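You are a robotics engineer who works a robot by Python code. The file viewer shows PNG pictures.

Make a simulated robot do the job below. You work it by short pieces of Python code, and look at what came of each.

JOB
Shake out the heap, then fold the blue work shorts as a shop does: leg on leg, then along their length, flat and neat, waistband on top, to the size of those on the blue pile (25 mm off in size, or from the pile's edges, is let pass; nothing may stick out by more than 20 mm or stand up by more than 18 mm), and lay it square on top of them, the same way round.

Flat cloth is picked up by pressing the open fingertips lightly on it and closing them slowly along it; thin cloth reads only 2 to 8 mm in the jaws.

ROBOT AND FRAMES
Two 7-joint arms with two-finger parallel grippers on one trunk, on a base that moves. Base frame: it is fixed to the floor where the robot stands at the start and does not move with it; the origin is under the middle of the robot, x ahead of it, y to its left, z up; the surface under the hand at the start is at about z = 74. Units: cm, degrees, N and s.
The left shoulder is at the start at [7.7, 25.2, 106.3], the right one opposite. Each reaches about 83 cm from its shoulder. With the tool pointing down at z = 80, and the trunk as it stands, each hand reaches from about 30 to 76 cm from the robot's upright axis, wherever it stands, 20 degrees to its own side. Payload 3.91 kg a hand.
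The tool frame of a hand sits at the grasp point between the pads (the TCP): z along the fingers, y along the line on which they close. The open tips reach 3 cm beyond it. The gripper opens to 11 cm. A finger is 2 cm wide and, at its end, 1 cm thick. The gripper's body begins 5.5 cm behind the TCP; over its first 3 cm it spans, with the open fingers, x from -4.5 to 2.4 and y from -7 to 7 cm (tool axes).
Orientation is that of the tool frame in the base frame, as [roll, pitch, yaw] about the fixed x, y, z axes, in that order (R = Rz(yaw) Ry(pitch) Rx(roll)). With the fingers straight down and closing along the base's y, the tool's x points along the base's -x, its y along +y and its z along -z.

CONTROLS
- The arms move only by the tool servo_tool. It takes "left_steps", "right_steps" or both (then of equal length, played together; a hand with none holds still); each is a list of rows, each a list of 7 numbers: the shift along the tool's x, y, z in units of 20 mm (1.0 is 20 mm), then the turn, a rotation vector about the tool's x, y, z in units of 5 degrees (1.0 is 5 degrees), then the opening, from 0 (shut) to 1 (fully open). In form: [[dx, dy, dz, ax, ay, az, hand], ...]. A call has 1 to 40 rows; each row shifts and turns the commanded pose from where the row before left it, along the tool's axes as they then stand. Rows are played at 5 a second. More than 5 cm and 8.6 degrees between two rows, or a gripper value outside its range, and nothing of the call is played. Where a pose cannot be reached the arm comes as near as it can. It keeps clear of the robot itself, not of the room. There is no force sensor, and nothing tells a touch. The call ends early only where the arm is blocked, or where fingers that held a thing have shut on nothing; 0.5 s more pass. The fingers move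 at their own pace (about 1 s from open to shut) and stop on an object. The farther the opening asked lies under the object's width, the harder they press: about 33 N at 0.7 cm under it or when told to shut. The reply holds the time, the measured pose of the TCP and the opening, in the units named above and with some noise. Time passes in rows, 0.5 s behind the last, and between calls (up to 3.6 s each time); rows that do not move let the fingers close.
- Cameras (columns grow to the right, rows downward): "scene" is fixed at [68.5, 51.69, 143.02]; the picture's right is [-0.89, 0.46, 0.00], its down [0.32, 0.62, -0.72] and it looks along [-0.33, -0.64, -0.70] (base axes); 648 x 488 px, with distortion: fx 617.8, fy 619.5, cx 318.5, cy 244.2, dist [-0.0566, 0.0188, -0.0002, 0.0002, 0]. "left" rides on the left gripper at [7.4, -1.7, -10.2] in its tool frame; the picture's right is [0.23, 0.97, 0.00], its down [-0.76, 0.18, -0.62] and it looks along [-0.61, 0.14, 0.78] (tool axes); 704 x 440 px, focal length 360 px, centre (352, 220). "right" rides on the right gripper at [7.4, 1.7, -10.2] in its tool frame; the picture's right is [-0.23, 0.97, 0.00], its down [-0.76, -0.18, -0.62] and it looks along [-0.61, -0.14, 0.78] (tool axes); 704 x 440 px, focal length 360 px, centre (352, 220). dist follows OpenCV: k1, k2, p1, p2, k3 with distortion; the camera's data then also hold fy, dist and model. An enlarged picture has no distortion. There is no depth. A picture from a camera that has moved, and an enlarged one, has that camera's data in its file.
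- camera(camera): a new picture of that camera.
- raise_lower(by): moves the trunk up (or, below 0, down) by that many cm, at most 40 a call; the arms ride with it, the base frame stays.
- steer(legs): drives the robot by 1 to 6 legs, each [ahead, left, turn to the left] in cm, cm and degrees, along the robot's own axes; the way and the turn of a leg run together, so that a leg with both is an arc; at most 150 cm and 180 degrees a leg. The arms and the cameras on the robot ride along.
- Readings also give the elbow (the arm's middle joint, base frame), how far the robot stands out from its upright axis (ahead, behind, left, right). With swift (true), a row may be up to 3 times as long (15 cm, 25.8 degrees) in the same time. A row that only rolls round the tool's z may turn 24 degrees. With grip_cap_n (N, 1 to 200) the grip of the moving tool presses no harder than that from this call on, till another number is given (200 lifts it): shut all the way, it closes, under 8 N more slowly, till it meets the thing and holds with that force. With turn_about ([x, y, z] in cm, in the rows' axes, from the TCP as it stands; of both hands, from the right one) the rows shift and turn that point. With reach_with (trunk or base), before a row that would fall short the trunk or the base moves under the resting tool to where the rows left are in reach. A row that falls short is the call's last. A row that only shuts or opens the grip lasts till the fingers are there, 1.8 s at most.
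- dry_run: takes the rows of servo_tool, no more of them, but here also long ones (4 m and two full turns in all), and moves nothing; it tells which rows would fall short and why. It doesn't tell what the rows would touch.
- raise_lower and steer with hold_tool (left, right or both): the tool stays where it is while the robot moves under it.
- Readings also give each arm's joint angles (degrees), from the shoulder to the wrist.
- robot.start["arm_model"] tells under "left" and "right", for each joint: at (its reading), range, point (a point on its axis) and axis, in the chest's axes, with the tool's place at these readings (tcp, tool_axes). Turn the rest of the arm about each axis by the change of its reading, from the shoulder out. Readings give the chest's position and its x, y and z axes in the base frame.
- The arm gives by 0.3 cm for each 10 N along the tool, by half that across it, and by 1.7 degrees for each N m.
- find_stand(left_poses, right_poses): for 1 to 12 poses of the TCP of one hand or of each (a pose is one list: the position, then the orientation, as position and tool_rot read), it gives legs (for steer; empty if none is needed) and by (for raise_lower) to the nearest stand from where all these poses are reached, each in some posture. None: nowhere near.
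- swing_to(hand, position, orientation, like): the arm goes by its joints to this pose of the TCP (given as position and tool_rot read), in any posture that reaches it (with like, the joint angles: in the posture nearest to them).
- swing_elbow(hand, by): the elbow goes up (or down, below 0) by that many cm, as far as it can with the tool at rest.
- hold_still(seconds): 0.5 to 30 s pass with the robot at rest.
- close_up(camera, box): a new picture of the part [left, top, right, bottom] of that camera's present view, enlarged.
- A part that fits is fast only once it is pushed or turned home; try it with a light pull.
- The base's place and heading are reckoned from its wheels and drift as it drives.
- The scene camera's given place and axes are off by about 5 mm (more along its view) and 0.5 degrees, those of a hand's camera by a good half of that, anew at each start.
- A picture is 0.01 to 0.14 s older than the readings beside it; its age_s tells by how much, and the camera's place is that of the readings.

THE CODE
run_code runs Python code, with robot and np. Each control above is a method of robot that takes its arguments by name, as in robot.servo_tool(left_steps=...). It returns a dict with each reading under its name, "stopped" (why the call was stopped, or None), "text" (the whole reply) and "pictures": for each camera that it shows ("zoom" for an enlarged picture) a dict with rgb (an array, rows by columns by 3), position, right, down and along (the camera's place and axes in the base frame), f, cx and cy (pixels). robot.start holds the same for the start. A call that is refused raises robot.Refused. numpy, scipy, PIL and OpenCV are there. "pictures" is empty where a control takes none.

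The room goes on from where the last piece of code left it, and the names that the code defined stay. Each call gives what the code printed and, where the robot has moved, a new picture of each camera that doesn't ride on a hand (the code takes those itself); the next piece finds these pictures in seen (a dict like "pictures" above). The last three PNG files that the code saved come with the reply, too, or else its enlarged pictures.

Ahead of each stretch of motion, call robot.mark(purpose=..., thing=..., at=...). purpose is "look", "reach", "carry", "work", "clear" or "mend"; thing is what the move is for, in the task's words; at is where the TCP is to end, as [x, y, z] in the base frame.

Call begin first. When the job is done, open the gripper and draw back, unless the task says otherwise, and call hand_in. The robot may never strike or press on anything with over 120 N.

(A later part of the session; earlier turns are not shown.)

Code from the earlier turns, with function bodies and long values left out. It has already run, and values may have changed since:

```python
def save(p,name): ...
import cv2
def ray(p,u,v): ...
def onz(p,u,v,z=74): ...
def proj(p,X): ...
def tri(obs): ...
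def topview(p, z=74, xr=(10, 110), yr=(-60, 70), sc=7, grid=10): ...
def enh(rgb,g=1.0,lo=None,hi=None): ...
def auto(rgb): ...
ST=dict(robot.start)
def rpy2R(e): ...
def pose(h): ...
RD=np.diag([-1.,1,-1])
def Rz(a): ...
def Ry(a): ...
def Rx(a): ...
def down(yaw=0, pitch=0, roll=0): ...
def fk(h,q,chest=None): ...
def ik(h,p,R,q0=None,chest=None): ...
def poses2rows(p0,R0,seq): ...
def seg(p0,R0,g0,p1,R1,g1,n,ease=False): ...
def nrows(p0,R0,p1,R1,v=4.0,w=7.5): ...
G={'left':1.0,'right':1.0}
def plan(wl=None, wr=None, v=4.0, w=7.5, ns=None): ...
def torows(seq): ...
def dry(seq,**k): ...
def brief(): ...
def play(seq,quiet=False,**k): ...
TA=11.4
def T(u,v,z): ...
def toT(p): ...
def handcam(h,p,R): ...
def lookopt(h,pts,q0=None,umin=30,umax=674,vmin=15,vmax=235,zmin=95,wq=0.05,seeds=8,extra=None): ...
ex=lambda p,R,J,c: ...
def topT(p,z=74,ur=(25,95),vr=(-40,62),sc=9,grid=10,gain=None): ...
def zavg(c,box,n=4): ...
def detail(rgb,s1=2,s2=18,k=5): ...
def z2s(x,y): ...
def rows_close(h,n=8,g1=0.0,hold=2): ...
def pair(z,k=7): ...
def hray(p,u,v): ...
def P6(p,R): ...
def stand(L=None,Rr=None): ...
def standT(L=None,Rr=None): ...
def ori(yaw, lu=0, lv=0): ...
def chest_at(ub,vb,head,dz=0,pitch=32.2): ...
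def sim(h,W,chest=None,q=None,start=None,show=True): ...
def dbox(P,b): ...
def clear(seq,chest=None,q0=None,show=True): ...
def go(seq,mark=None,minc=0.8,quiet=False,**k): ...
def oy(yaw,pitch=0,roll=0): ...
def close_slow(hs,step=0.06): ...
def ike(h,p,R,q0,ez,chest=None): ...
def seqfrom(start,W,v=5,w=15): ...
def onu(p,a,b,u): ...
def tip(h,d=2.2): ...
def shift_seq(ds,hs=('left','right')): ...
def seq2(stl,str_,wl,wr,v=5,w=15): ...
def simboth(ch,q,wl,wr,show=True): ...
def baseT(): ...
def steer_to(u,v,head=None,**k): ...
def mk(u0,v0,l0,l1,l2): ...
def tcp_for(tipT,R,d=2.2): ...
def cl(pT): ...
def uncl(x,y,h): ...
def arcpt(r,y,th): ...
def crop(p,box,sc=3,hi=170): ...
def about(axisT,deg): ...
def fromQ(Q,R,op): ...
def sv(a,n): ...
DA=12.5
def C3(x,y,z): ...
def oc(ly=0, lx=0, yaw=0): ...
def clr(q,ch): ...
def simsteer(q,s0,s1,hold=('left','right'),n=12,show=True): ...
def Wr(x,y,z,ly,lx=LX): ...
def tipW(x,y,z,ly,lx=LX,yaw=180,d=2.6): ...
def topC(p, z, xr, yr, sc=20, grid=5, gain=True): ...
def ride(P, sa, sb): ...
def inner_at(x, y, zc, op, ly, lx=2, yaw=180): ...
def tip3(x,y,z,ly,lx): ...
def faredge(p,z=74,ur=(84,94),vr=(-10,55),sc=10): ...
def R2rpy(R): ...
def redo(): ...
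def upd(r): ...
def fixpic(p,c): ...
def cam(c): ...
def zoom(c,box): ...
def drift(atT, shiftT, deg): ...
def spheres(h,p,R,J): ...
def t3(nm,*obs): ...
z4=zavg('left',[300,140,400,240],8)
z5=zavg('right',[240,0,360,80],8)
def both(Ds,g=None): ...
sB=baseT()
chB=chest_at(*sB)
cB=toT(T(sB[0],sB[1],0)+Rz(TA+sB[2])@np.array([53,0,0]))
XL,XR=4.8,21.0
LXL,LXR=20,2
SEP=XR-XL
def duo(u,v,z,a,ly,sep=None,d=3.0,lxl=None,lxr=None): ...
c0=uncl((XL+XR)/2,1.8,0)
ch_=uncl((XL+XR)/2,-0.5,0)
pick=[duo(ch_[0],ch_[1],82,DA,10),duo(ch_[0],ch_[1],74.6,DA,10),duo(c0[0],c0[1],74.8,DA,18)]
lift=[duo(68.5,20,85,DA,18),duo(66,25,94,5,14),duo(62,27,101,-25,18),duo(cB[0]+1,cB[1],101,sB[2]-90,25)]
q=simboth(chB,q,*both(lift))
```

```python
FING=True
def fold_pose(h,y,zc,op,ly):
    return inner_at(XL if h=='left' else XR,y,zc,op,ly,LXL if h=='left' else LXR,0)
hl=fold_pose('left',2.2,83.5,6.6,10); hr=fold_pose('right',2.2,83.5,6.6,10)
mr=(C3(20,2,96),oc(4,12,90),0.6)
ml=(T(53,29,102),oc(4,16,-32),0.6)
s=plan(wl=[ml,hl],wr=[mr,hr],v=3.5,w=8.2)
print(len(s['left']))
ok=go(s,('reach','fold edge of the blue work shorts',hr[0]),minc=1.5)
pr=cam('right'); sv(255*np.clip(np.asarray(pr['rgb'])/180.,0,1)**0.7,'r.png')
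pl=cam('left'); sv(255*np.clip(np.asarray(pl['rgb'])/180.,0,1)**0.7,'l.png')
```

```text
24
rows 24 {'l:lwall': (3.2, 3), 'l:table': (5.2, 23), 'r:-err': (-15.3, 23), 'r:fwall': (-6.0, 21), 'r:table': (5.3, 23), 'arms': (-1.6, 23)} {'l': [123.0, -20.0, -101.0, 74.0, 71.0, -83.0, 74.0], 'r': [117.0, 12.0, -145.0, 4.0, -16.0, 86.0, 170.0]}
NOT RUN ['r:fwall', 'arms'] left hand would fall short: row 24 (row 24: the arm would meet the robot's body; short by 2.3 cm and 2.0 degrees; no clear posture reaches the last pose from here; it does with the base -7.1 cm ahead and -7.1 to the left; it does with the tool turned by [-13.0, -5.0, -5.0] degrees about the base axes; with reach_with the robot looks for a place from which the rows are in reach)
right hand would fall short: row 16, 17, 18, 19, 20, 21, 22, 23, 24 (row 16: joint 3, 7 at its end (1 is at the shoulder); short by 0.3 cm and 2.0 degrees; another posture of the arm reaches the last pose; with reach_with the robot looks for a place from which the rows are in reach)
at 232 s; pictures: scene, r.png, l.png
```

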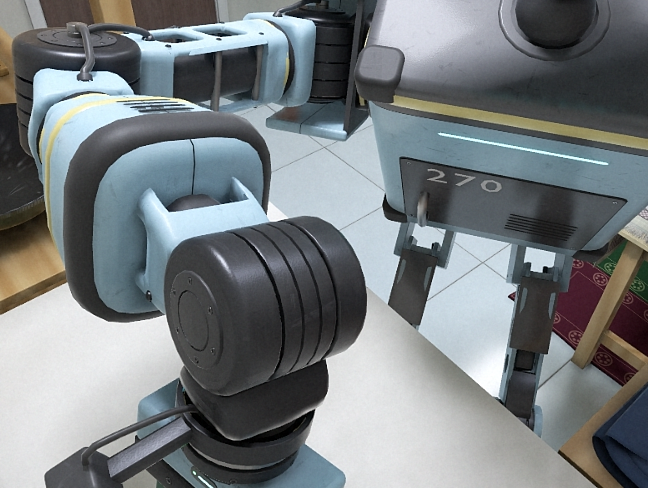

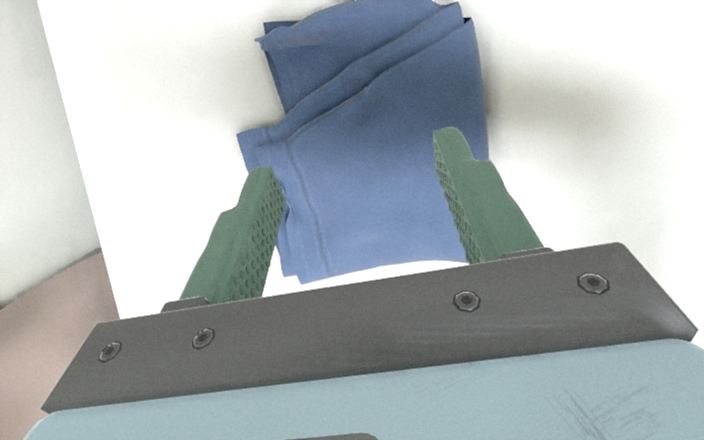

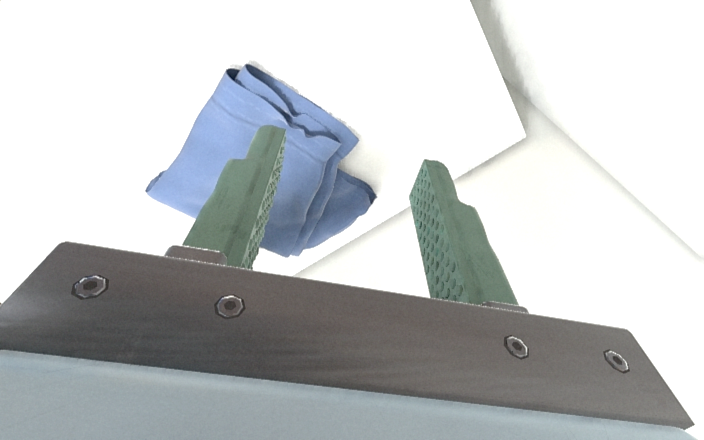

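```python
def dry_at(st,wl=None,wr=None):
    # test poses meant for stance st from the present stance
    s0=baseT(); f=lambda W:None if W is None else [(*ride(w[:2],st,s0),None) for w in W]
    s=plan(wl=f(wl),wr=f(wr),v=8,w=16)
    return robot.dry_run(**torows(s))['text'][:230]
for st in [baseT(),(13.2,-0.9,28),(13.2,-0.9,24),(13.2,-3,28)]:
    for lx in (14,20,28):
        LXL=lx
        W=[ml,fold_pose('left',2.2,83.5,6.6,10),fold_pose('left',2.2,77.8,6.6,10),fold_pose('left',2.2,77.8,1.4,18)]
        print(np.round(st,1),lx,dry_at(st,wl=W)[:130])
```

```text
[13.2 -0.9 33.4] 14 left hand would fall short: row 7, 8, 9 (row 7: the arm would meet the robot's body; short by 4.9 cm and 5.0 degrees; no clear pos
[13.2 -0.9 33.4] 20 left hand would fall short: row 7, 8, 9 (row 7: the arm would meet the robot's body; short by 2.4 cm and 3.0 degrees; no clear pos
[13.2 -0.9 33.4] 28 left hand would fall short: row 7 (row 7: the arm would meet the robot's body; short by 2.4 cm and 3.0 degrees; another posture of
[13.2 -0.9 28. ] 14 every row is in reach
[13.2 -0.9 28. ] 20 every row is in reach
[13.2 -0.9 28. ] 28 every row is in reach
[13.2 -0.9 24. ] 14 every row is in reach
[13.2 -0.9 24. ] 20 every row is in reach
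[13.2 -0.9 24. ] 28 every row is in reach
[13.2 -3.  28. ] 14 every row is in reach
[13.2 -3.  28. ] 20 every row is in reach
[13.2 -3.  28. ] 28 every row is in reach
at 232 s; pictures: scene
```

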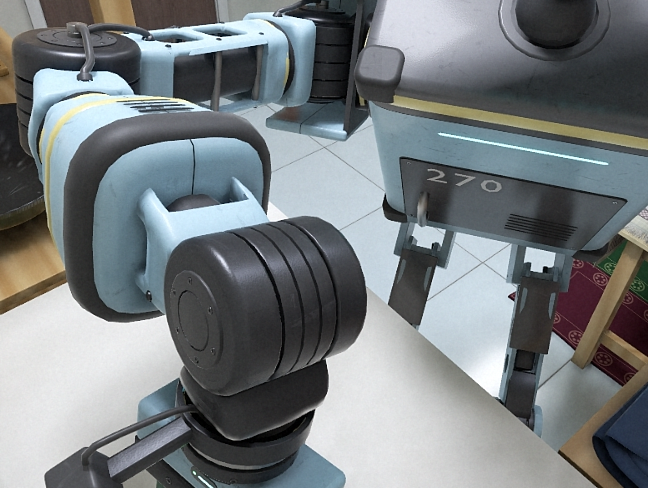

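```python
LXL=12
robot.mark(purpose='reach',thing='fold edge of the blue work shorts',at=[float(x) for x in hr[0]])
r=steer_to(13.2,-0.9,25.5)
pl=cam('left'); pr=cam('right')
sv(topC(pl,75.4,(-5,35),(-8,30),sc=18),'tl.png'); sv(topC(pr,75.3,(-5,35),(-8,30),sc=18),'tr.png')
hl=fold_pose('left',2.2,83.5,6.6,10); hr=fold_pose('right',2.2,83.5,6.6,10)
mr=(C3(20.5,0,94),oc(4,10,-90),0.6)
ml=(T(56,24,100),oc(4,12,-35),0.6)
s=plan(wl=[ml,hl],wr=[mr,hr],v=3.5,w=8.2); clear(s); dry(s)
```

```text
base [13.3 -0.4 25.5] L [ 60.02  37.53 111.03] R [ 75.64  13.5  101.74] 5.48 6.7 None
rows 23 {'l:lwall': (5.3, 3), 'l:table': (5.3, 22), 'r:fwall': (4.2, 14), 'r:table': (5.3, 22), 'arms': (2.4, 22)} {'l': [123.0, -11.0, -100.0, 76.0, 79.0, -87.0, 75.0], 'r': [119.0, 25.0, -93.0, 67.0, -87.0, 76.0, -126.0]}
every row is in reach
at 233 s; pictures: scene, tl.png, tr.png
```

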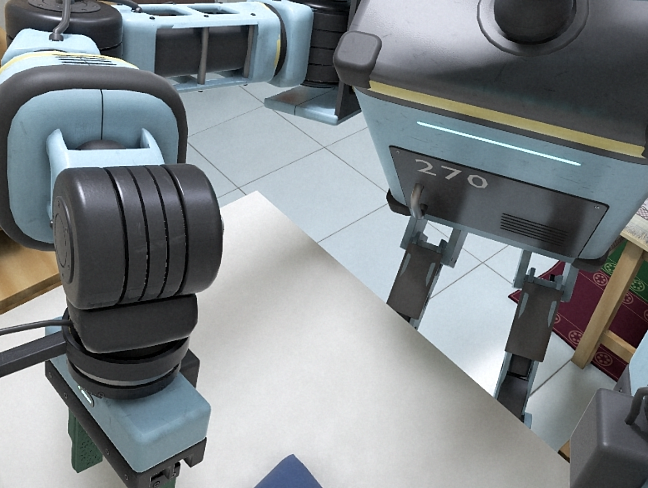

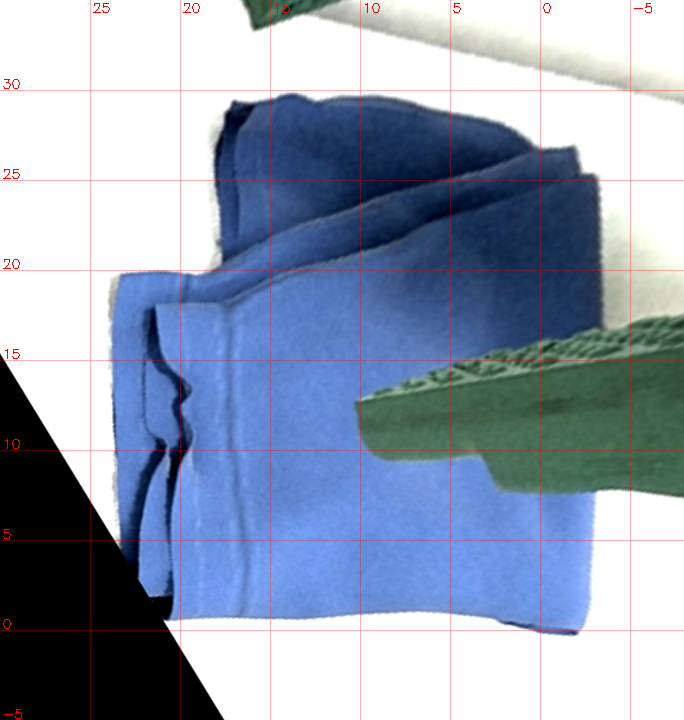

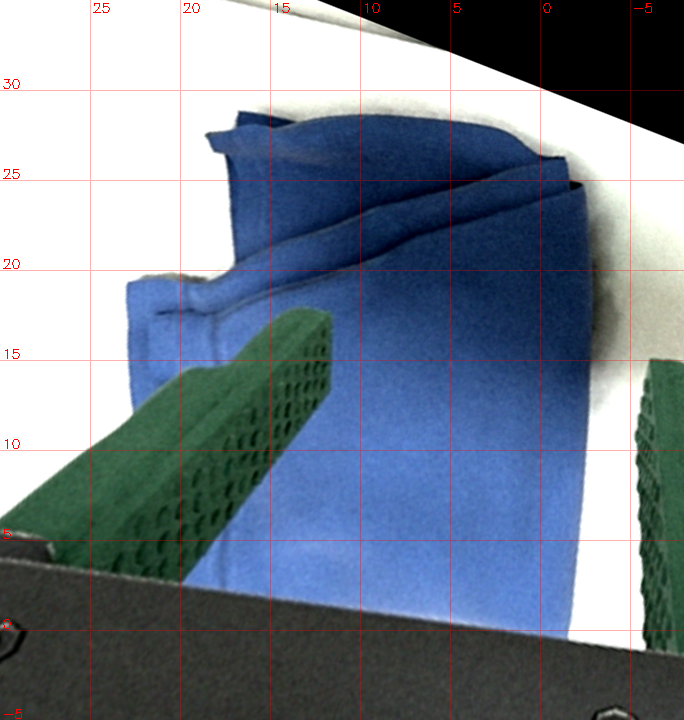

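```python
LXL=15
hl=fold_pose('left',2.4,83.0,6.6,10); hr=fold_pose('right',1.9,83.0,6.6,10)
s=plan(wl=[ml,hl],wr=[mr,hr],v=3.5,w=8.2)
ok=go(s,('reach','fold edge of the blue work shorts',hr[0]),minc=1.5)
pr=cam('right'); sv(255*np.clip(np.asarray(pr['rgb'])/180.,0,1)**0.7,'r.png')
pl=cam('left'); sv(255*np.clip(np.asarray(pl['rgb'])/180.,0,1)**0.7,'l.png')
sv(np.hstack([topC(pl,75.0,(-3,30),(-8,10),sc=20,grid=2),topC(pr,75.0,(-3,30),(-8,10),sc=20,grid=2)]),'t.png')
```

```text
rows 23 {'l:lwall': (5.3, 3), 'l:table': (4.8, 22), 'r:fwall': (4.2, 14), 'r:table': (4.8, 22), 'arms': (3.5, 22)} {'l': [123.0, -10.0, -101.0, 79.0, 76.0, -86.0, 77.0], 'r': [119.0, 26.0, -93.0, 67.0, -87.0, 75.0, -126.0]}
left [59.18, 21.7, 82.26] [169.8, 14.6, -158.65] open 6.67 q [123.0, -10.0, -101.0, 79.5, 75.9, -85.5, 77.4] elbow [35.23, 38.94, 106.0]
right [74.79, 28.1, 82.39] [169.9, 1.7, -156.15] open 6.7 q [118.2, 25.6, -92.1, 66.8, -87.2, 75.9, -126.8] elbow [66.29, -4.45, 103.8]
t 238.5 chest [17.9, 5.44, 107.23] base [13.08, 2.25, 36.85] stopped None
at 238 s; pictures: scene, r.png, l.png, t.png
```

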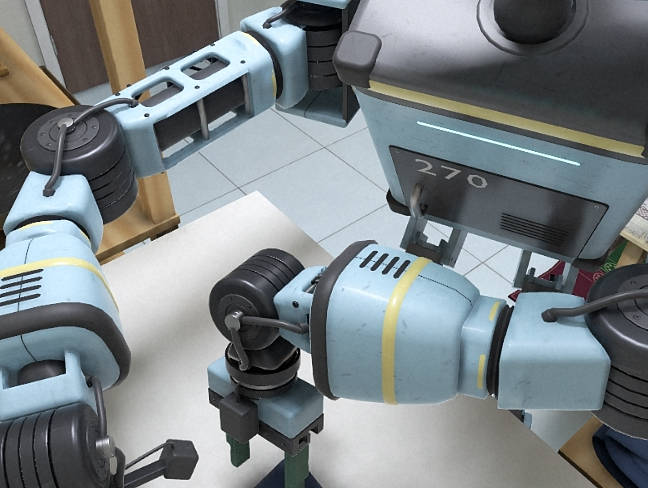

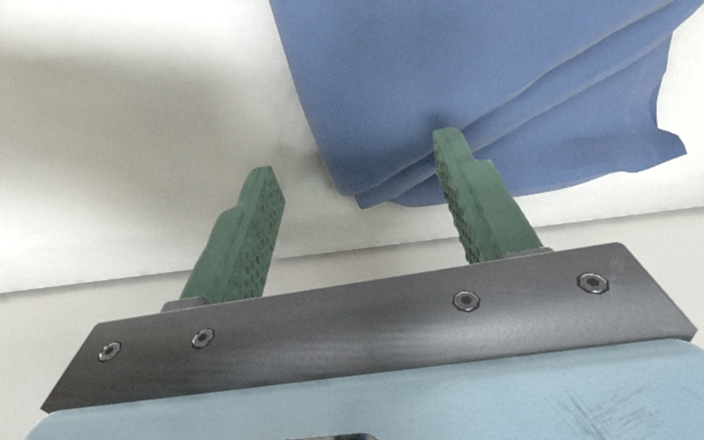

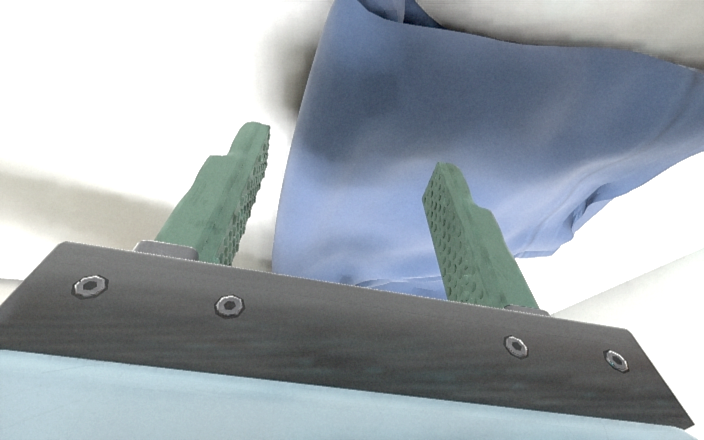

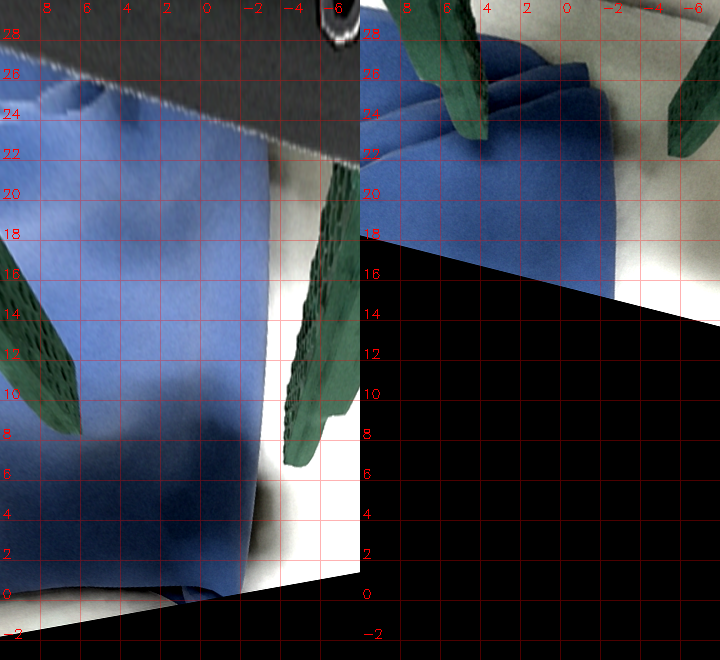

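```python
FING=False
YL,YR=2.15,2.05
wl=[fold_pose('left',YL,79.2,6.6,8.5),fold_pose('left',YL,77.95,6.6,8.5)]
wr=[fold_pose('right',YR,79.1,6.6,8.5),fold_pose('right',YR,77.85,6.6,8.5)]
print(wl[-1][0][2],wr[-1][0][2])
s=plan(wl=wl,wr=wr,ns=[2,2],v=3)
ok=go(s,('reach','fold edge of the blue work shorts',wr[-1][0]),minc=1.0)
pr=cam('right'); sv(255*np.clip(np.asarray(pr['rgb'])/180.,0,1)**0.7,'r.png')
pl=cam('left'); sv(255*np.clip(np.asarray(pl['rgb'])/180.,0,1)**0.7,'l.png')
```

```text
77.32817683836485 77.3274690881331
rows 4 {'r:fwall': (4.6, 0), 'arms': (3.2, 1)} {'l': [118.0, -11.0, -104.0, 77.0, 72.0, -81.0, 78.0], 'r': [114.0, 23.0, -94.0, 63.0, -90.0, 72.0, -127.0]}
left [59.33, 21.57, 77.64] [171.3, 15.1, -158.25] open 6.67 q [117.9, -10.2, -103.7, 77.8, 71.4, -81.3, 78.2] elbow [35.13, 38.84, 102.99]
right [74.84, 28.25, 77.39] [171.3, 2.2, -156.55] open 6.7 q [114.0, 23.7, -93.7, 63.6, -90.1, 72.0, -127.3] elbow [65.72, -3.54, 101.4]
t 239.6 chest [17.81, 5.45, 107.23] base [13.08, 2.25, 36.85] stopped None
at 240 s; pictures: scene, r.png, l.png
```

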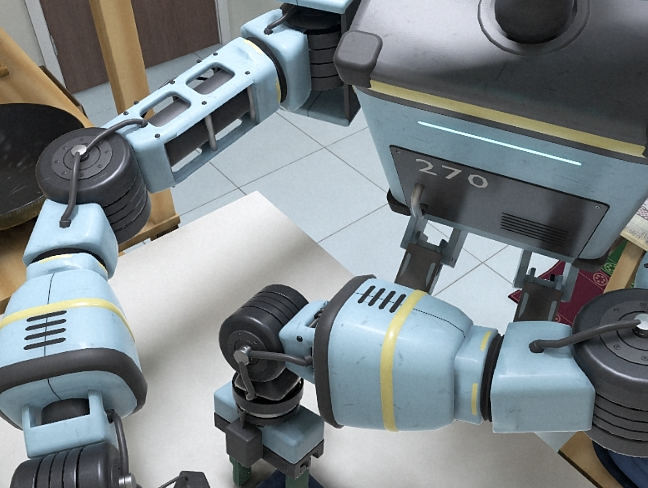

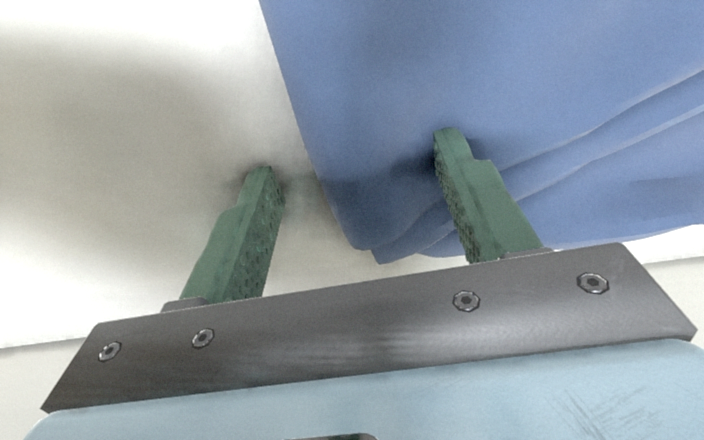

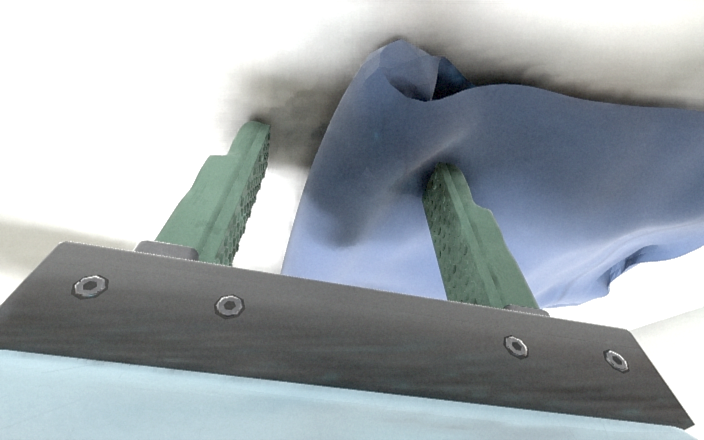

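```python
wl=[fold_pose('left',YL,78.1,5.0,11),fold_pose('left',YL,78.1,3.2,15.5)]
wr=[fold_pose('right',YR,77.75,5.0,10),fold_pose('right',YR,77.75,3.2,14.5)]
print(wl[-1][0][2],wr[-1][0][2])
s=plan(wl=wl,wr=wr,ns=[4,4],v=3)
ok=go(s,('reach','fold edge of the blue work shorts',wr[-1][0]),minc=1.0)
pr=cam('right'); sv(255*np.clip(np.asarray(pr['rgb'])/180.,0,1)**0.7,'r.png')
pl=cam('left'); sv(255*np.clip(np.asarray(pl['rgb'])/180.,0,1)**0.7,'l.png')
```

```text
77.46480522353333 77.25206560649508
rows 8 {'r:fwall': (4.5, 7), 'arms': (2.8, 3)} {'l': [119.0, -12.0, -106.0, 75.0, 72.0, -86.0, 77.0], 'r': [112.0, 24.0, -91.0, 64.0, -88.0, 69.0, -129.0]}
STOPPED clock: 242.1
left_position: [58.29, 23.61, 77.64]
left_tool_rot: [164.8, 14.4, -159.2]
left_opening: 3.07
left_joint angles: [119.1, -12.6, -106.1, 75.4, 72.7, -85.0, 76.5]
left_elbow: [34.61, 38.22, 103.61]
right_position: [73.37, 31.04, 77.3]
right_tool_rot: [165.7, 2.0, -155.5]
right_opening: 3.1
right_joint angles: [112.3, 24.2, -91.4, 64.0, -88.5, 68.5, -128.5]
right_elbow: [65.59, -2.59, 100.7]
left joints allow a turn about the tool's z of: [120.0, -100.0]
right joints allow a turn about the tool's z of: [300.0, -40.0]
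trunk travel left (down, up): [-32.5, 18.9]
robot x, y, heading: [12.84, 2.45, 38.1]
stands out: [70.0, 31.0, 32.0, 43.0]
chest position: [17.54, 5.73, 107.27]
chest axes: [[0.6667, 0.5204, -0.5335], [-0.6153, 0.7883, 0.0001], [0.4206, 0.3282, 0.8458]]
stopped in row 8 (left hand): the held thing left the tool; the commanded pose is now the measured one
left [58.98, 22.42, 77.64] [164.8, 14.4, -160.45] open 3.07 q [119.1, -12.6, -106.1, 75.4, 72.7, -85.0, 76.5] elbow [35.62, 37.54, 103.61]
right [74.22, 29.52, 77.3] [165.7, 2.0, -156.75] open 3.1 q [112.3, 24.2, -91.4, 64.0, -88.5, 68.5, -128.5] elbow [65.7, -3.93, 100.7]
t 242.1 chest [17.85, 5.43, 107.27] base [13.08, 2.26, 36.85] stopped stopped in row 8 (left hand): the held thing left the tool; the commanded pose is now the measured one
at 242 s; pictures: scene, r.png, l.png
```

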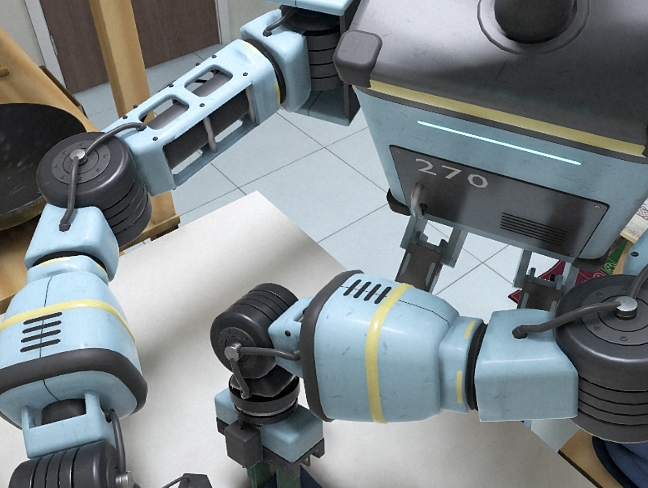

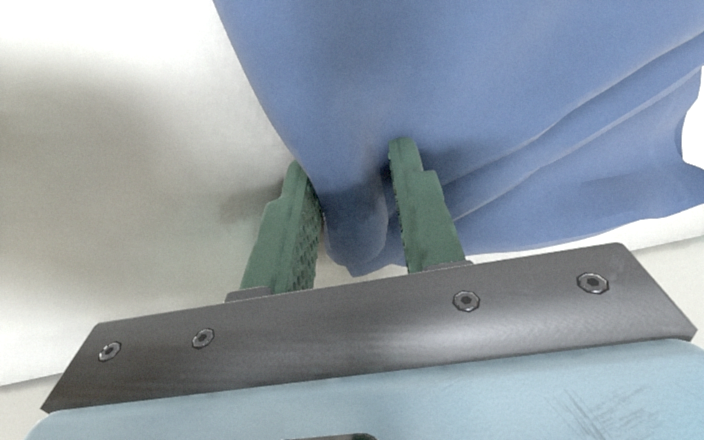

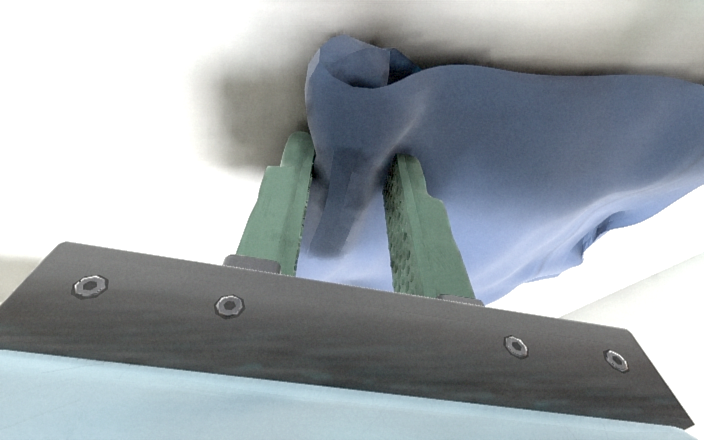

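```python
a=fold_pose('left',YL,78.1,1.5,17); b=fold_pose('right',YR,77.75,1.5,17)
G['left']=G['right']=0.28
s=plan(wl=[(a[0],a[1],0.12),(a[0],a[1],0.0)],wr=[(b[0],b[1],0.12),(b[0],b[1],0.0)],ns=[4,3],v=3)
ok=go(s,('reach','fold edge of the blue work shorts',b[0]),minc=1.0,quiet=True)
if not ok: close_slow(['left','right'])
brief()
pr=cam('right'); sv(255*np.clip(np.asarray(pr['rgb'])/180.,0,1)**0.7,'r.png')
pl=cam('left'); sv(255*np.clip(np.asarray(pl['rgb'])/180.,0,1)**0.7,'l.png')
```

```text
rows 7 {'r:fwall': (4.5, 1), 'arms': (2.7, 0)} {'l': [120.0, -12.0, -107.0, 76.0, 73.0, -86.0, 77.0], 'r': [112.0, 24.0, -90.0, 64.0, -87.0, 67.0, -129.0]}
left [58.51, 23.42, 77.9] [162.2, 14.4, -160.45] open 0.99 q [119.6, -12.3, -106.6, 75.9, 72.6, -87.0, 76.6] elbow [35.63, 37.74, 103.9]
right [73.93, 30.13, 77.44] [162.9, 1.7, -156.75] open 1.09 q [111.5, 24.3, -90.0, 63.6, -87.3, 67.2, -129.6] elbow [65.7, -4.03, 100.29]
t 244.8 chest [17.81, 5.41, 107.28] base [13.08, 2.25, 36.85] stopped None
at 245 s; pictures: scene, r.png, l.png
```

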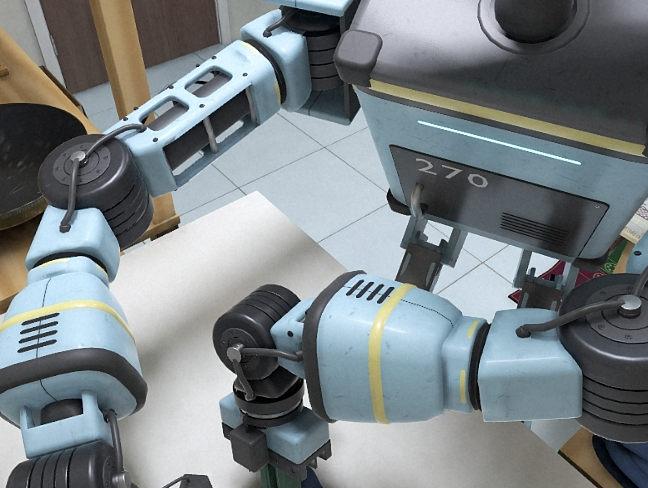

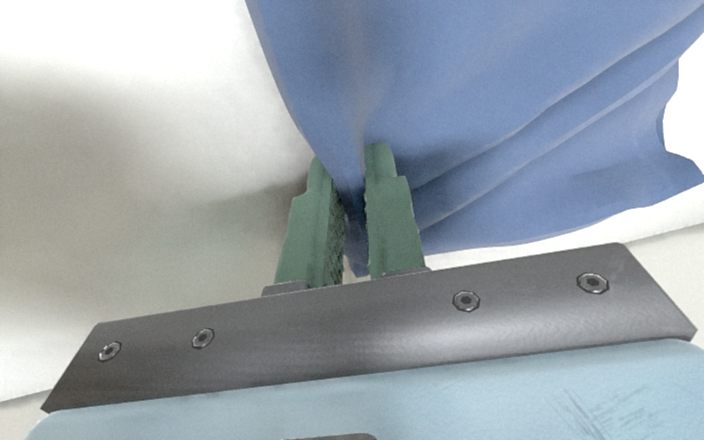

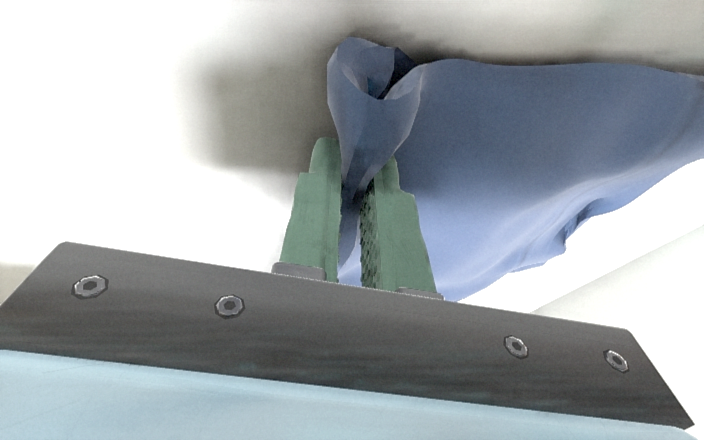

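```python
tl,tr=toT(tip('left',3)),toT(tip('right',3)); print(cl(tl),cl(tr),np.linalg.norm(tl-tr))
c=(tl+tr)/2
L1=[duo(c[0]-0.2,c[1]+0.8,79,DA,20),duo(c[0]-1,c[1]+4,87,DA,20)]
wl,wr=both(L1)
s=plan(wl=wl,wr=wr,v=2.5,ns=[3,3])
ok=go(s,('carry','folded blue work shorts',wr[-1][0]),minc=1.0)
pr=cam('right'); sv(255*np.clip(np.asarray(pr['rgb'])/180.,0,1)**0.7,'r.png')
pl=cam('left'); sv(255*np.clip(np.asarray(pl['rgb'])/180.,0,1)**0.7,'l.png')
```

```text
[4.82 1.39 0.73] [20.96  1.3   0.17] 16.14345381628574
rows 7 {'r:fwall': (4.5, 0), 'arms': (2.9, 0)} {'l': [131.0, -5.0, -99.0, 85.0, 80.0, -97.0, 73.0], 'r': [121.0, 21.0, -86.0, 64.0, -82.0, 76.0, -125.0]}
left [56.73, 27.01, 89.35] [159.7, 13.8, -161.45] open 0.92 q [130.8, -4.6, -98.4, 85.5, 80.1, -96.8, 73.3] elbow [33.69, 41.67, 110.6]
right [72.11, 33.8, 89.71] [160.2, 1.9, -156.85] open 1.06 q [121.2, 21.2, -85.1, 64.1, -83.3, 76.2, -124.8] elbow [65.54, -1.95, 105.81]
t 250.5 chest [17.9, 5.43, 107.23] base [13.08, 2.25, 36.85] stopped None
at 251 s; pictures: scene, r.png, l.png
```

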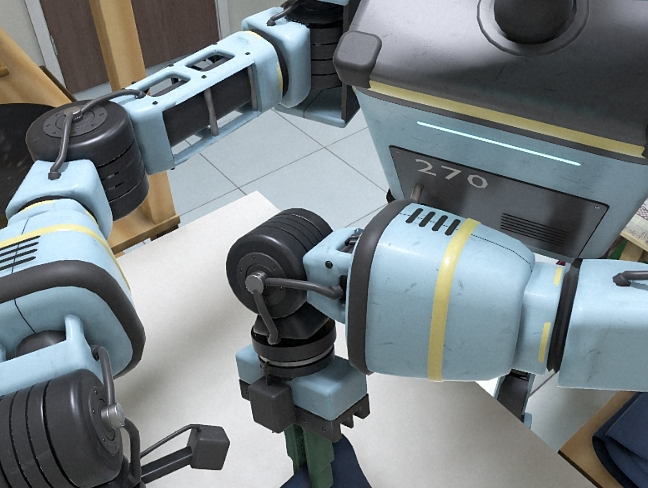

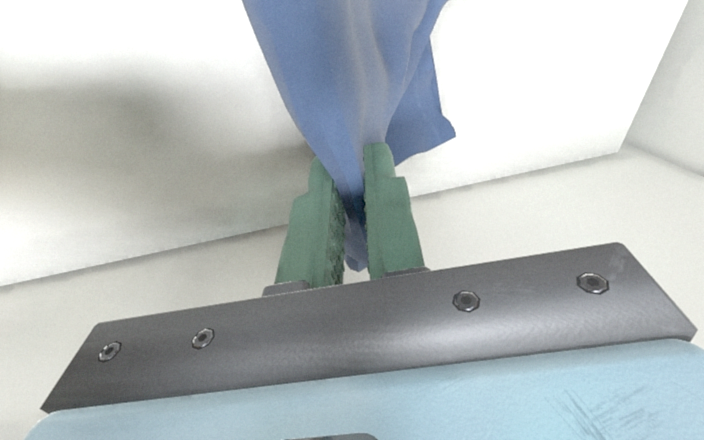

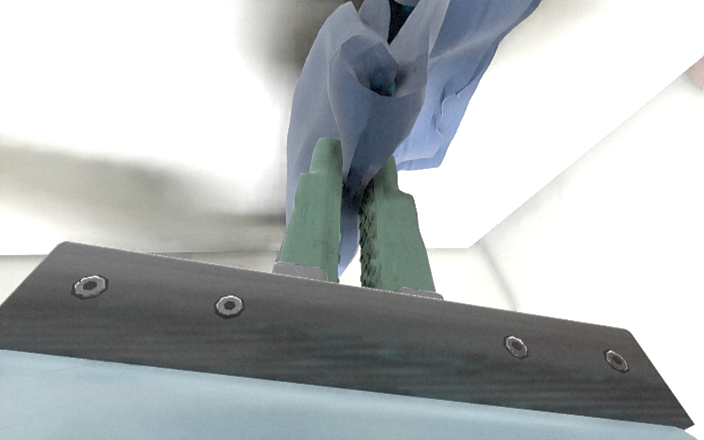

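```python
SEP=16.15
L2=[duo(68,20,95,8,18),duo(65.5,19,101.5,-12,18),duo(63,17,102,-40,20)]
wl,wr=both(L2); s=plan(wl=wl,wr=wr,v=3,w=6)
o,q=clear(s); dry(s)
sB=baseT()
for sC in [(10.5,-18.5,88)]:
    q1=simsteer(q,sB,sC,hold=(),n=16)
    uc=1.1+(XL+XR)/2
    lay=[duo(uc,55.3,100,0,30),duo(uc,51,96,0,25),duo(uc,42,87,0,28),duo(uc,36.5,81,0,38),duo(uc,34.0,77.8,0,45),duo(uc,27,79,0,45)]
    q2=simboth(chest_at(*sC),q1,*both(lay),show=False)
print(dry_at(sC,*both(L2[-1:]+[]) ) if False else '')
W=[{h:ride(D[h],sB,sC) for h in D} for D in L2]+lay
print(dry_at(sC,*both(W)))
```

```text
rows 12 {'arms': (3.6, 8)} {'l': [140.0, 21.0, -81.0, 110.0, 87.0, -92.0, 21.0], 'r': [141.0, 35.0, -86.0, 101.0, -87.0, 88.0, -47.0]}
every row is in reach
steer err 0 {'l:lwall': (6.1, 1), 'arms': (4.0, 1)}
   left [  9.  30. 105.] [140.  21. -81. 110.  87. -92.  21.] elb [-23.  21. 117.]
   right [ 25.  36. 105.] [141.  35. -86. 101. -87.  88. -47.] elb [ 53.  15. 116.]
rows 15 {'l:lwall': (3.2, 4), 'l:stand': (3.4, 12), 'r:lwall': (3.5, 4), 'r:stand': (4.0, 12), 'arms': (3.7, 1)} {'l': [104.0, 34.0, -100.0, 137.0, 18.0, -86.0, 14.0], 'r': [116.0, 29.0, -110.0, 136.0, -153.0, 96.0, 21.0]}

every row is in reach
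at 251 s; pictures: scene
```

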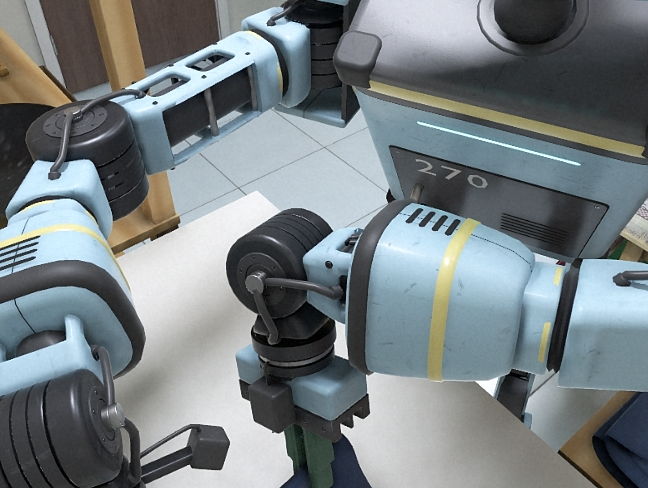

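```python
ok=go(s,('carry','folded blue work shorts',wr[-1][0]),minc=1.5)
pr=cam('right'); sv(255*np.clip(np.asarray(pr['rgb'])/180.,0,1)**0.7,'r.png')
pl=cam('left'); sv(255*np.clip(np.asarray(pl['rgb'])/180.,0,1)**0.7,'l.png')
ps=cam('scene')
print([toT(onz(ps,*px,0)).round() for px in [(320,98),(395,65),(590,362)]])
```

```text
rows 12 {'arms': (3.6, 8)} {'l': [140.0, 21.0, -81.0, 110.0, 87.0, -92.0, 21.0], 'r': [141.0, 35.0, -86.0, 101.0, -87.0, 88.0, -47.0]}
left [50.25, 32.44, 104.79] [159.3, 14.0, 146.35] open 0.92 q [140.5, 21.1, -81.6, 109.4, 87.0, -92.2, 21.0] elbow [23.03, 52.21, 116.69]
right [64.94, 24.29, 104.79] [159.7, 1.8, 150.85] open 1.06 q [141.9, 35.2, -87.3, 101.2, -86.5, 86.8, -47.4] elbow [66.06, -10.96, 116.1]
t 253.6 chest [17.91, 5.44, 107.3] base [13.08, 2.25, 36.85] stopped None
[array([ -72., -149.,    0.]), array([-119., -150.,    0.]), array([-44.,   7.,   0.])]
at 254 s; pictures: scene, r.png, l.png
```

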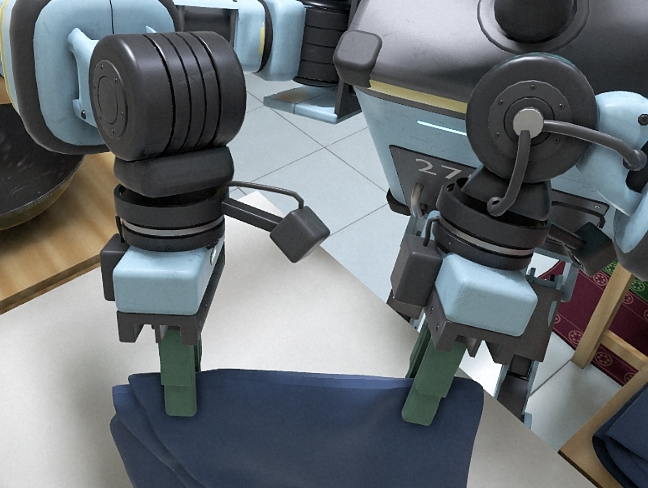

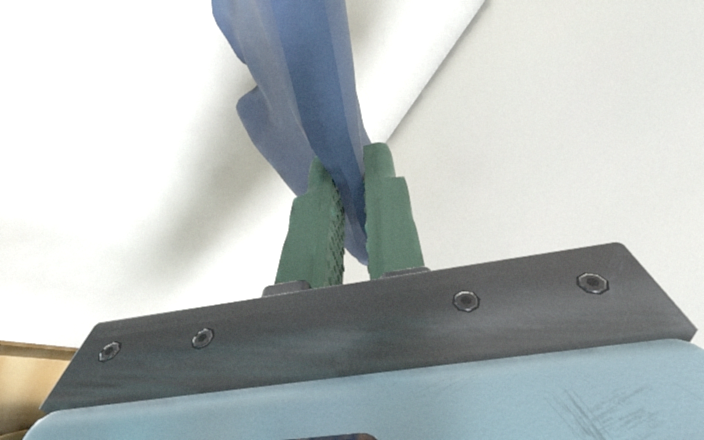

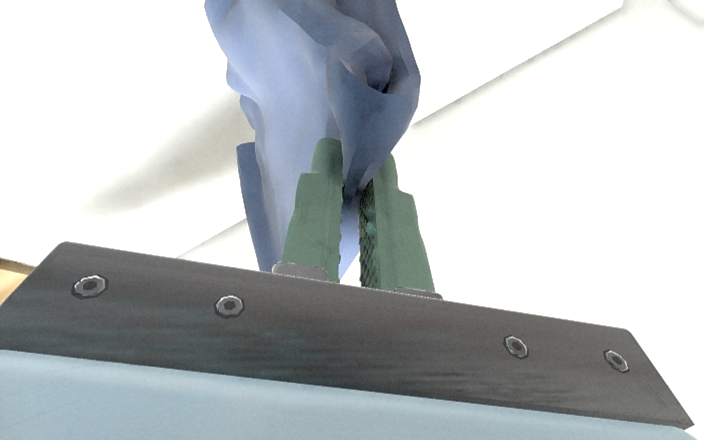

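```python
za=zavg('scene',[90,310,290,460]); zb=zavg('scene',[340,310,540,460])
def mk(z,name):
    im=auto(np.asarray(z['rgb'])).copy()
    for h in('left','right'):
        p,R=pose(h); o=ST[h+'_opening']/2
        for y in (o,o+1):
            for x in(-1,1):
                for zz in (3,0):
                    u,v=proj(z,p+R@np.array([x,y,zz]))[0]; cv2.circle(im,(int(round(u)),int(round(v))),2,(255,0,0),-1)
    sv(im,name)
mk(za,'za.png'); mk(zb,'zb.png')
```

```text
at 256 s; pictures: za.png, zb.png
```

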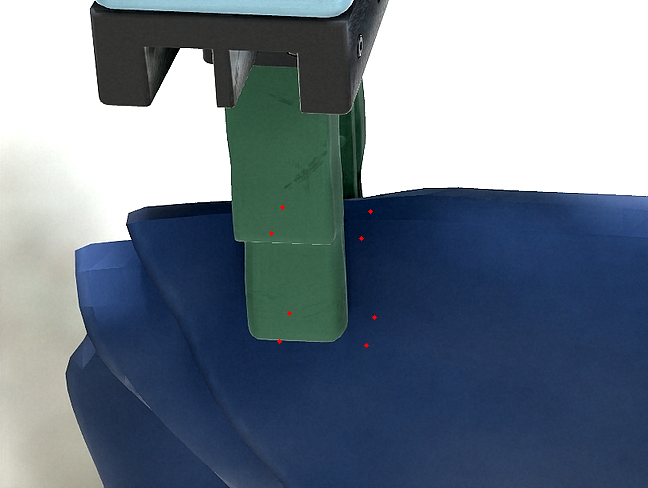

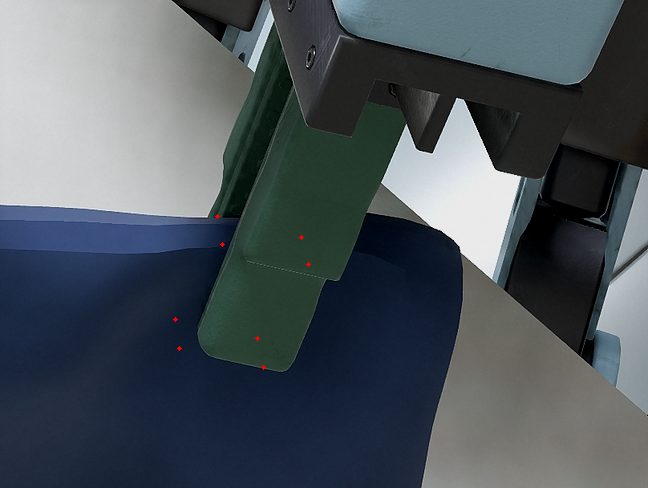

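```python
zl=zavg('left',[180,0,460,280],6); zr=zavg('right',[180,0,460,280],6)
def hang(x,dn,side=0):
    # point of the hanging packet: x along the fold (packet x), dn below the fingertips, side toward the waist face
    tl,tr=tip('left',3),tip('right',3); n=(tr-tl)/np.linalg.norm(tr-tl); f=np.cross([0,0,1],n)
    return tl+n*(x-XL)+f*side-np.array([0,0,dn])
def mk2(z,name):
    im=np.ascontiguousarray((255*np.clip(np.asarray(z['rgb'])/190.,0,1)**0.8).astype(np.uint8))
    for nm,x,dn,sd in [('w0',1,22.5,2),('w20',19.5,22.5,2),('h5',5,17,1),('h30',29.5,17,1),('w10',10,22.5,2)]:
        u,v=proj(z,hang(x,dn,sd))[0]
        if abs(u)<2000 and abs(v)<2000: cv2.circle(im,(int(u),int(v)),3,(255,0,0),-1); cv2.putText(im,nm,(int(u)+4,int(v)),0,0.5,(255,0,0),1)
    sv(im,name)
mk2(zl,'l.png'); mk2(zr,'r.png')
```

```text
at 256 s; pictures: l.png, r.png
```

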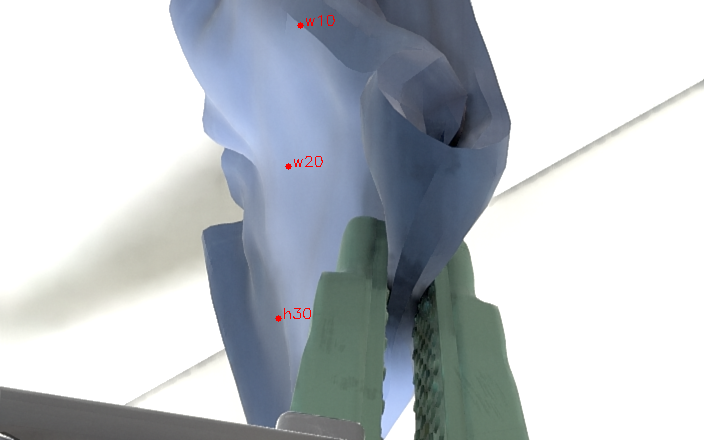

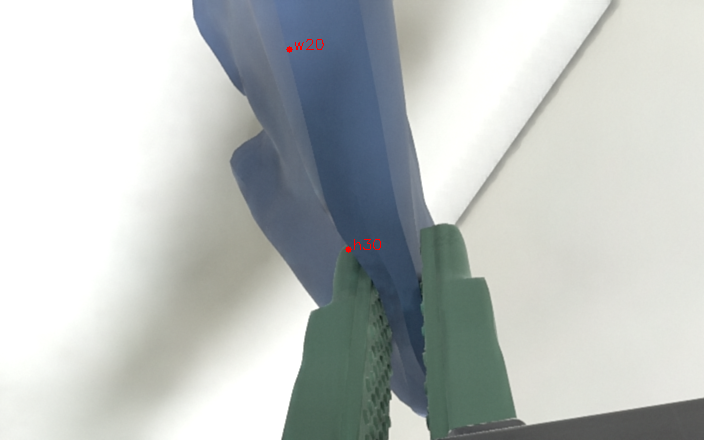

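```python
def inhang(X):
    tl,tr=tip('left',3),tip('right',3); n=(tr-tl)/np.linalg.norm(tr-tl); f=np.cross([0,0,1],n); d=X-tl
    return np.array([d@n+XL,-d[2],d@f]).round(1)
for a,b in [((205,230),(232,160)),((243,223),(265,131)),((225,150),(243,95)),((205,125),(195,15)),((232,200),(243,95))]:
    X,e=tri([(zl,*a),(zr,*b)]); print(a,b,'x,down,side',inhang(X),np.round(e,2))
ps=cam('scene')
def onhang(p,u,v,side):
    tl,tr=tip('left',3),tip('right',3); n=(tr-tl)/np.linalg.norm(tr-tl); f=np.cross([0,0,1],n)
    o,d=ray(p,u,v); t=((tl+f*side-o)@f)/(d@f); return inhang(o+t*d)
for px in [(484,395),(468,486),(130,377),(113,389),(110,425),(125,486),(178,486)]: print(px,onhang(ps,*px,0))
zs=zavg('scene',[60,340,260,488],6); sv(255*np.clip(np.asarray(zs['rgb'])/130.,0,1)**0.8,'zs.png')
```

```text
(205, 230) (232, 160) x,down,side [23.7 20.9 -3.5] [0.24 0.24]
(243, 223) (265, 131) x,down,side [22.7 20.4 -1.1] [0.14 0.14]
(225, 150) (243, 95) x,down,side [22.2 27.7 -1.4] [0.28 0.28]
(205, 125) (195, 15) x,down,side [16.9 23.  -2.7] [0.59 0.59]
(232, 200) (243, 95) x,down,side [20.6 20.4 -1.7] [0.3 0.3]
(484, 395) [-0.6 -2.   0. ]
(468, 486) [-2. 13.  0.]
(130, 377) [25.  -3.2  0. ]
(113, 389) [26.7 -1.6 -0. ]
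(110, 425) [28.2  3.8  0. ]
(125, 486) [29.7 15.1 -0. ]
(178, 486) [24.6 14.7 -0. ]
at 256 s; pictures: zs.png
```

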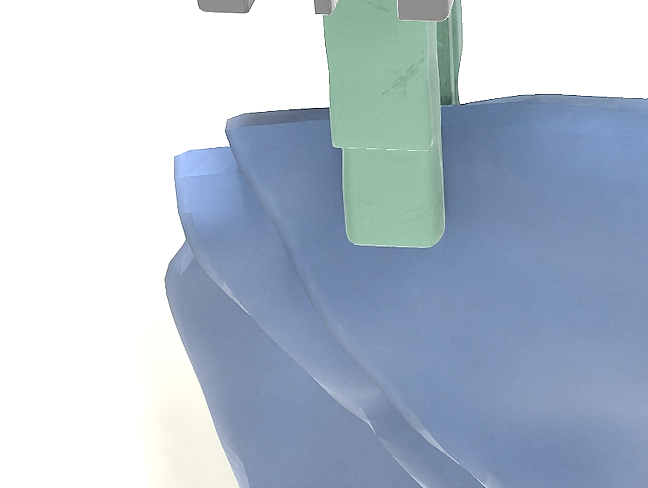

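```python
sC=(10.5,-18.5,88)
fin=ride(pose('right'),baseT(),sC)
robot.mark(purpose='carry',thing='folded blue work shorts',at=[float(x) for x in fin[0]])
r=steer_to(*sC); brief()
pr=cam('right'); sv(255*np.clip(np.asarray(pr['rgb'])/200.,0,1)**0.8,'r.png')
pl=cam('left'); sv(255*np.clip(np.asarray(pl['rgb'])/200.,0,1)**0.8,'l.png')
ps=cam('scene')
```

```text
base [ 10.6 -18.4  91. ] L [  7.32  29.49 104.71] R [ 22.52  36.71 104.7 ] 0.92 0.69 None
left [1.35, 30.36, 104.71] [159.3, 13.9, -147.85] open 0.92 q [140.5, 21.1, -81.7, 109.4, 87.0, -92.3, 21.1] elbow [-27.83, 13.6, 116.69]
right [14.82, 40.44, 104.7] [159.9, 1.8, -143.35] open 0.69 q [141.9, 35.2, -87.3, 101.0, -86.4, 86.9, -47.5] elbow [47.38, 26.99, 116.11]
t 259.6 chest [12.72, -10.23, 107.31] base [14.07, -15.97, 102.45] stopped None
at 260 s; pictures: scene, r.png, l.png
```

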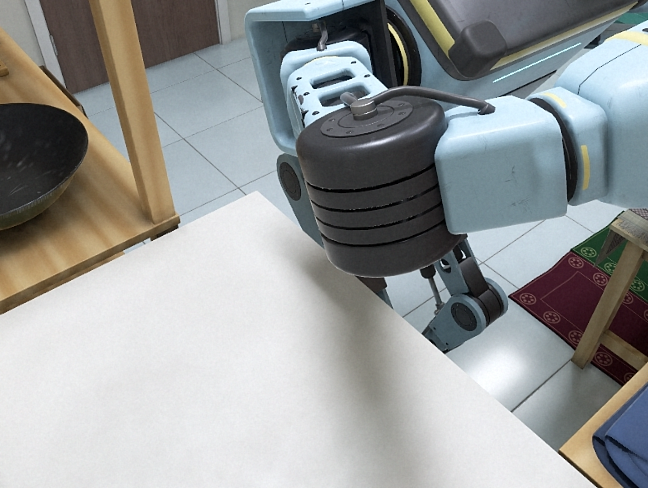

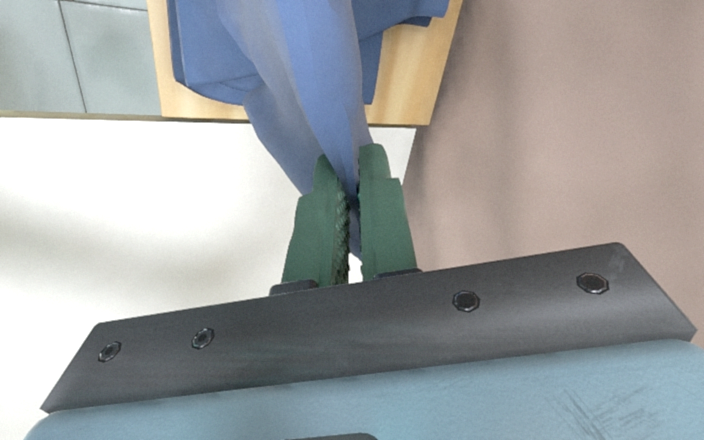

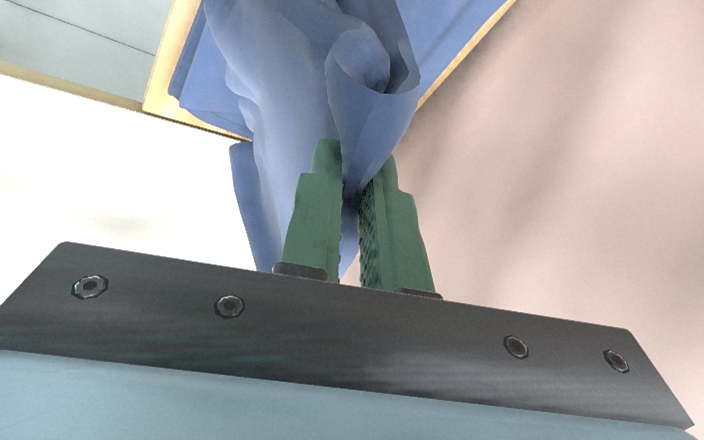

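```python
sv(np.hstack([topT(pr,74,(15,50),(20,64),sc=11,grid=5),topT(pl,74,(15,50),(20,64),sc=11,grid=5)]),'t.png')
zr=zavg('right',[150,0,490,290],3); sv(255*np.clip(np.asarray(zr['rgb'])/200.,0,1)**0.8,'r.png')
for nm,p,px,z in [('stand near corner R',pr,(162,116),74),('stand far corner R',pr,(428,125),74),('table corner R',pr,(416,128),74),('stand edge R',pr,(147,2),74),('stand near corner L',pl,(142,110),74),('stand edge L',pl,(173,2),74),('stand back L',pl,(515,2),74),('stand back L2',pl,(418,108),74),('pile fold corner R',pr,(175,80),75.8),('pile hem corner R',pr,(370,104),75.8),('pile waist corner R',pr,(447,16),76)]:
    print(nm,toT(onz(p,*px,z)).round(1))
print(ST['clock'],ST['right_opening'])
```

```text
stand near corner R [30.3 28.5 74. ]
stand far corner R [28.7 60.6 74. ]
table corner R [29.3 58.9 74. ]
stand edge R [20.2 28.  74. ]
stand near corner L [30.6 28.1 74. ]
stand edge L [17.5 27.3 74. ]
stand back L [-2.1 59.4 74. ]
stand back L2 [14.7 60.  74. ]
pile fold corner R [26.1 30.  75.8]
pile hem corner R [26.3 50.5 75.8]
pile waist corner R [16.  57.3 76. ]
259.6 0.69
at 261 s; pictures: t.png, r.png
```

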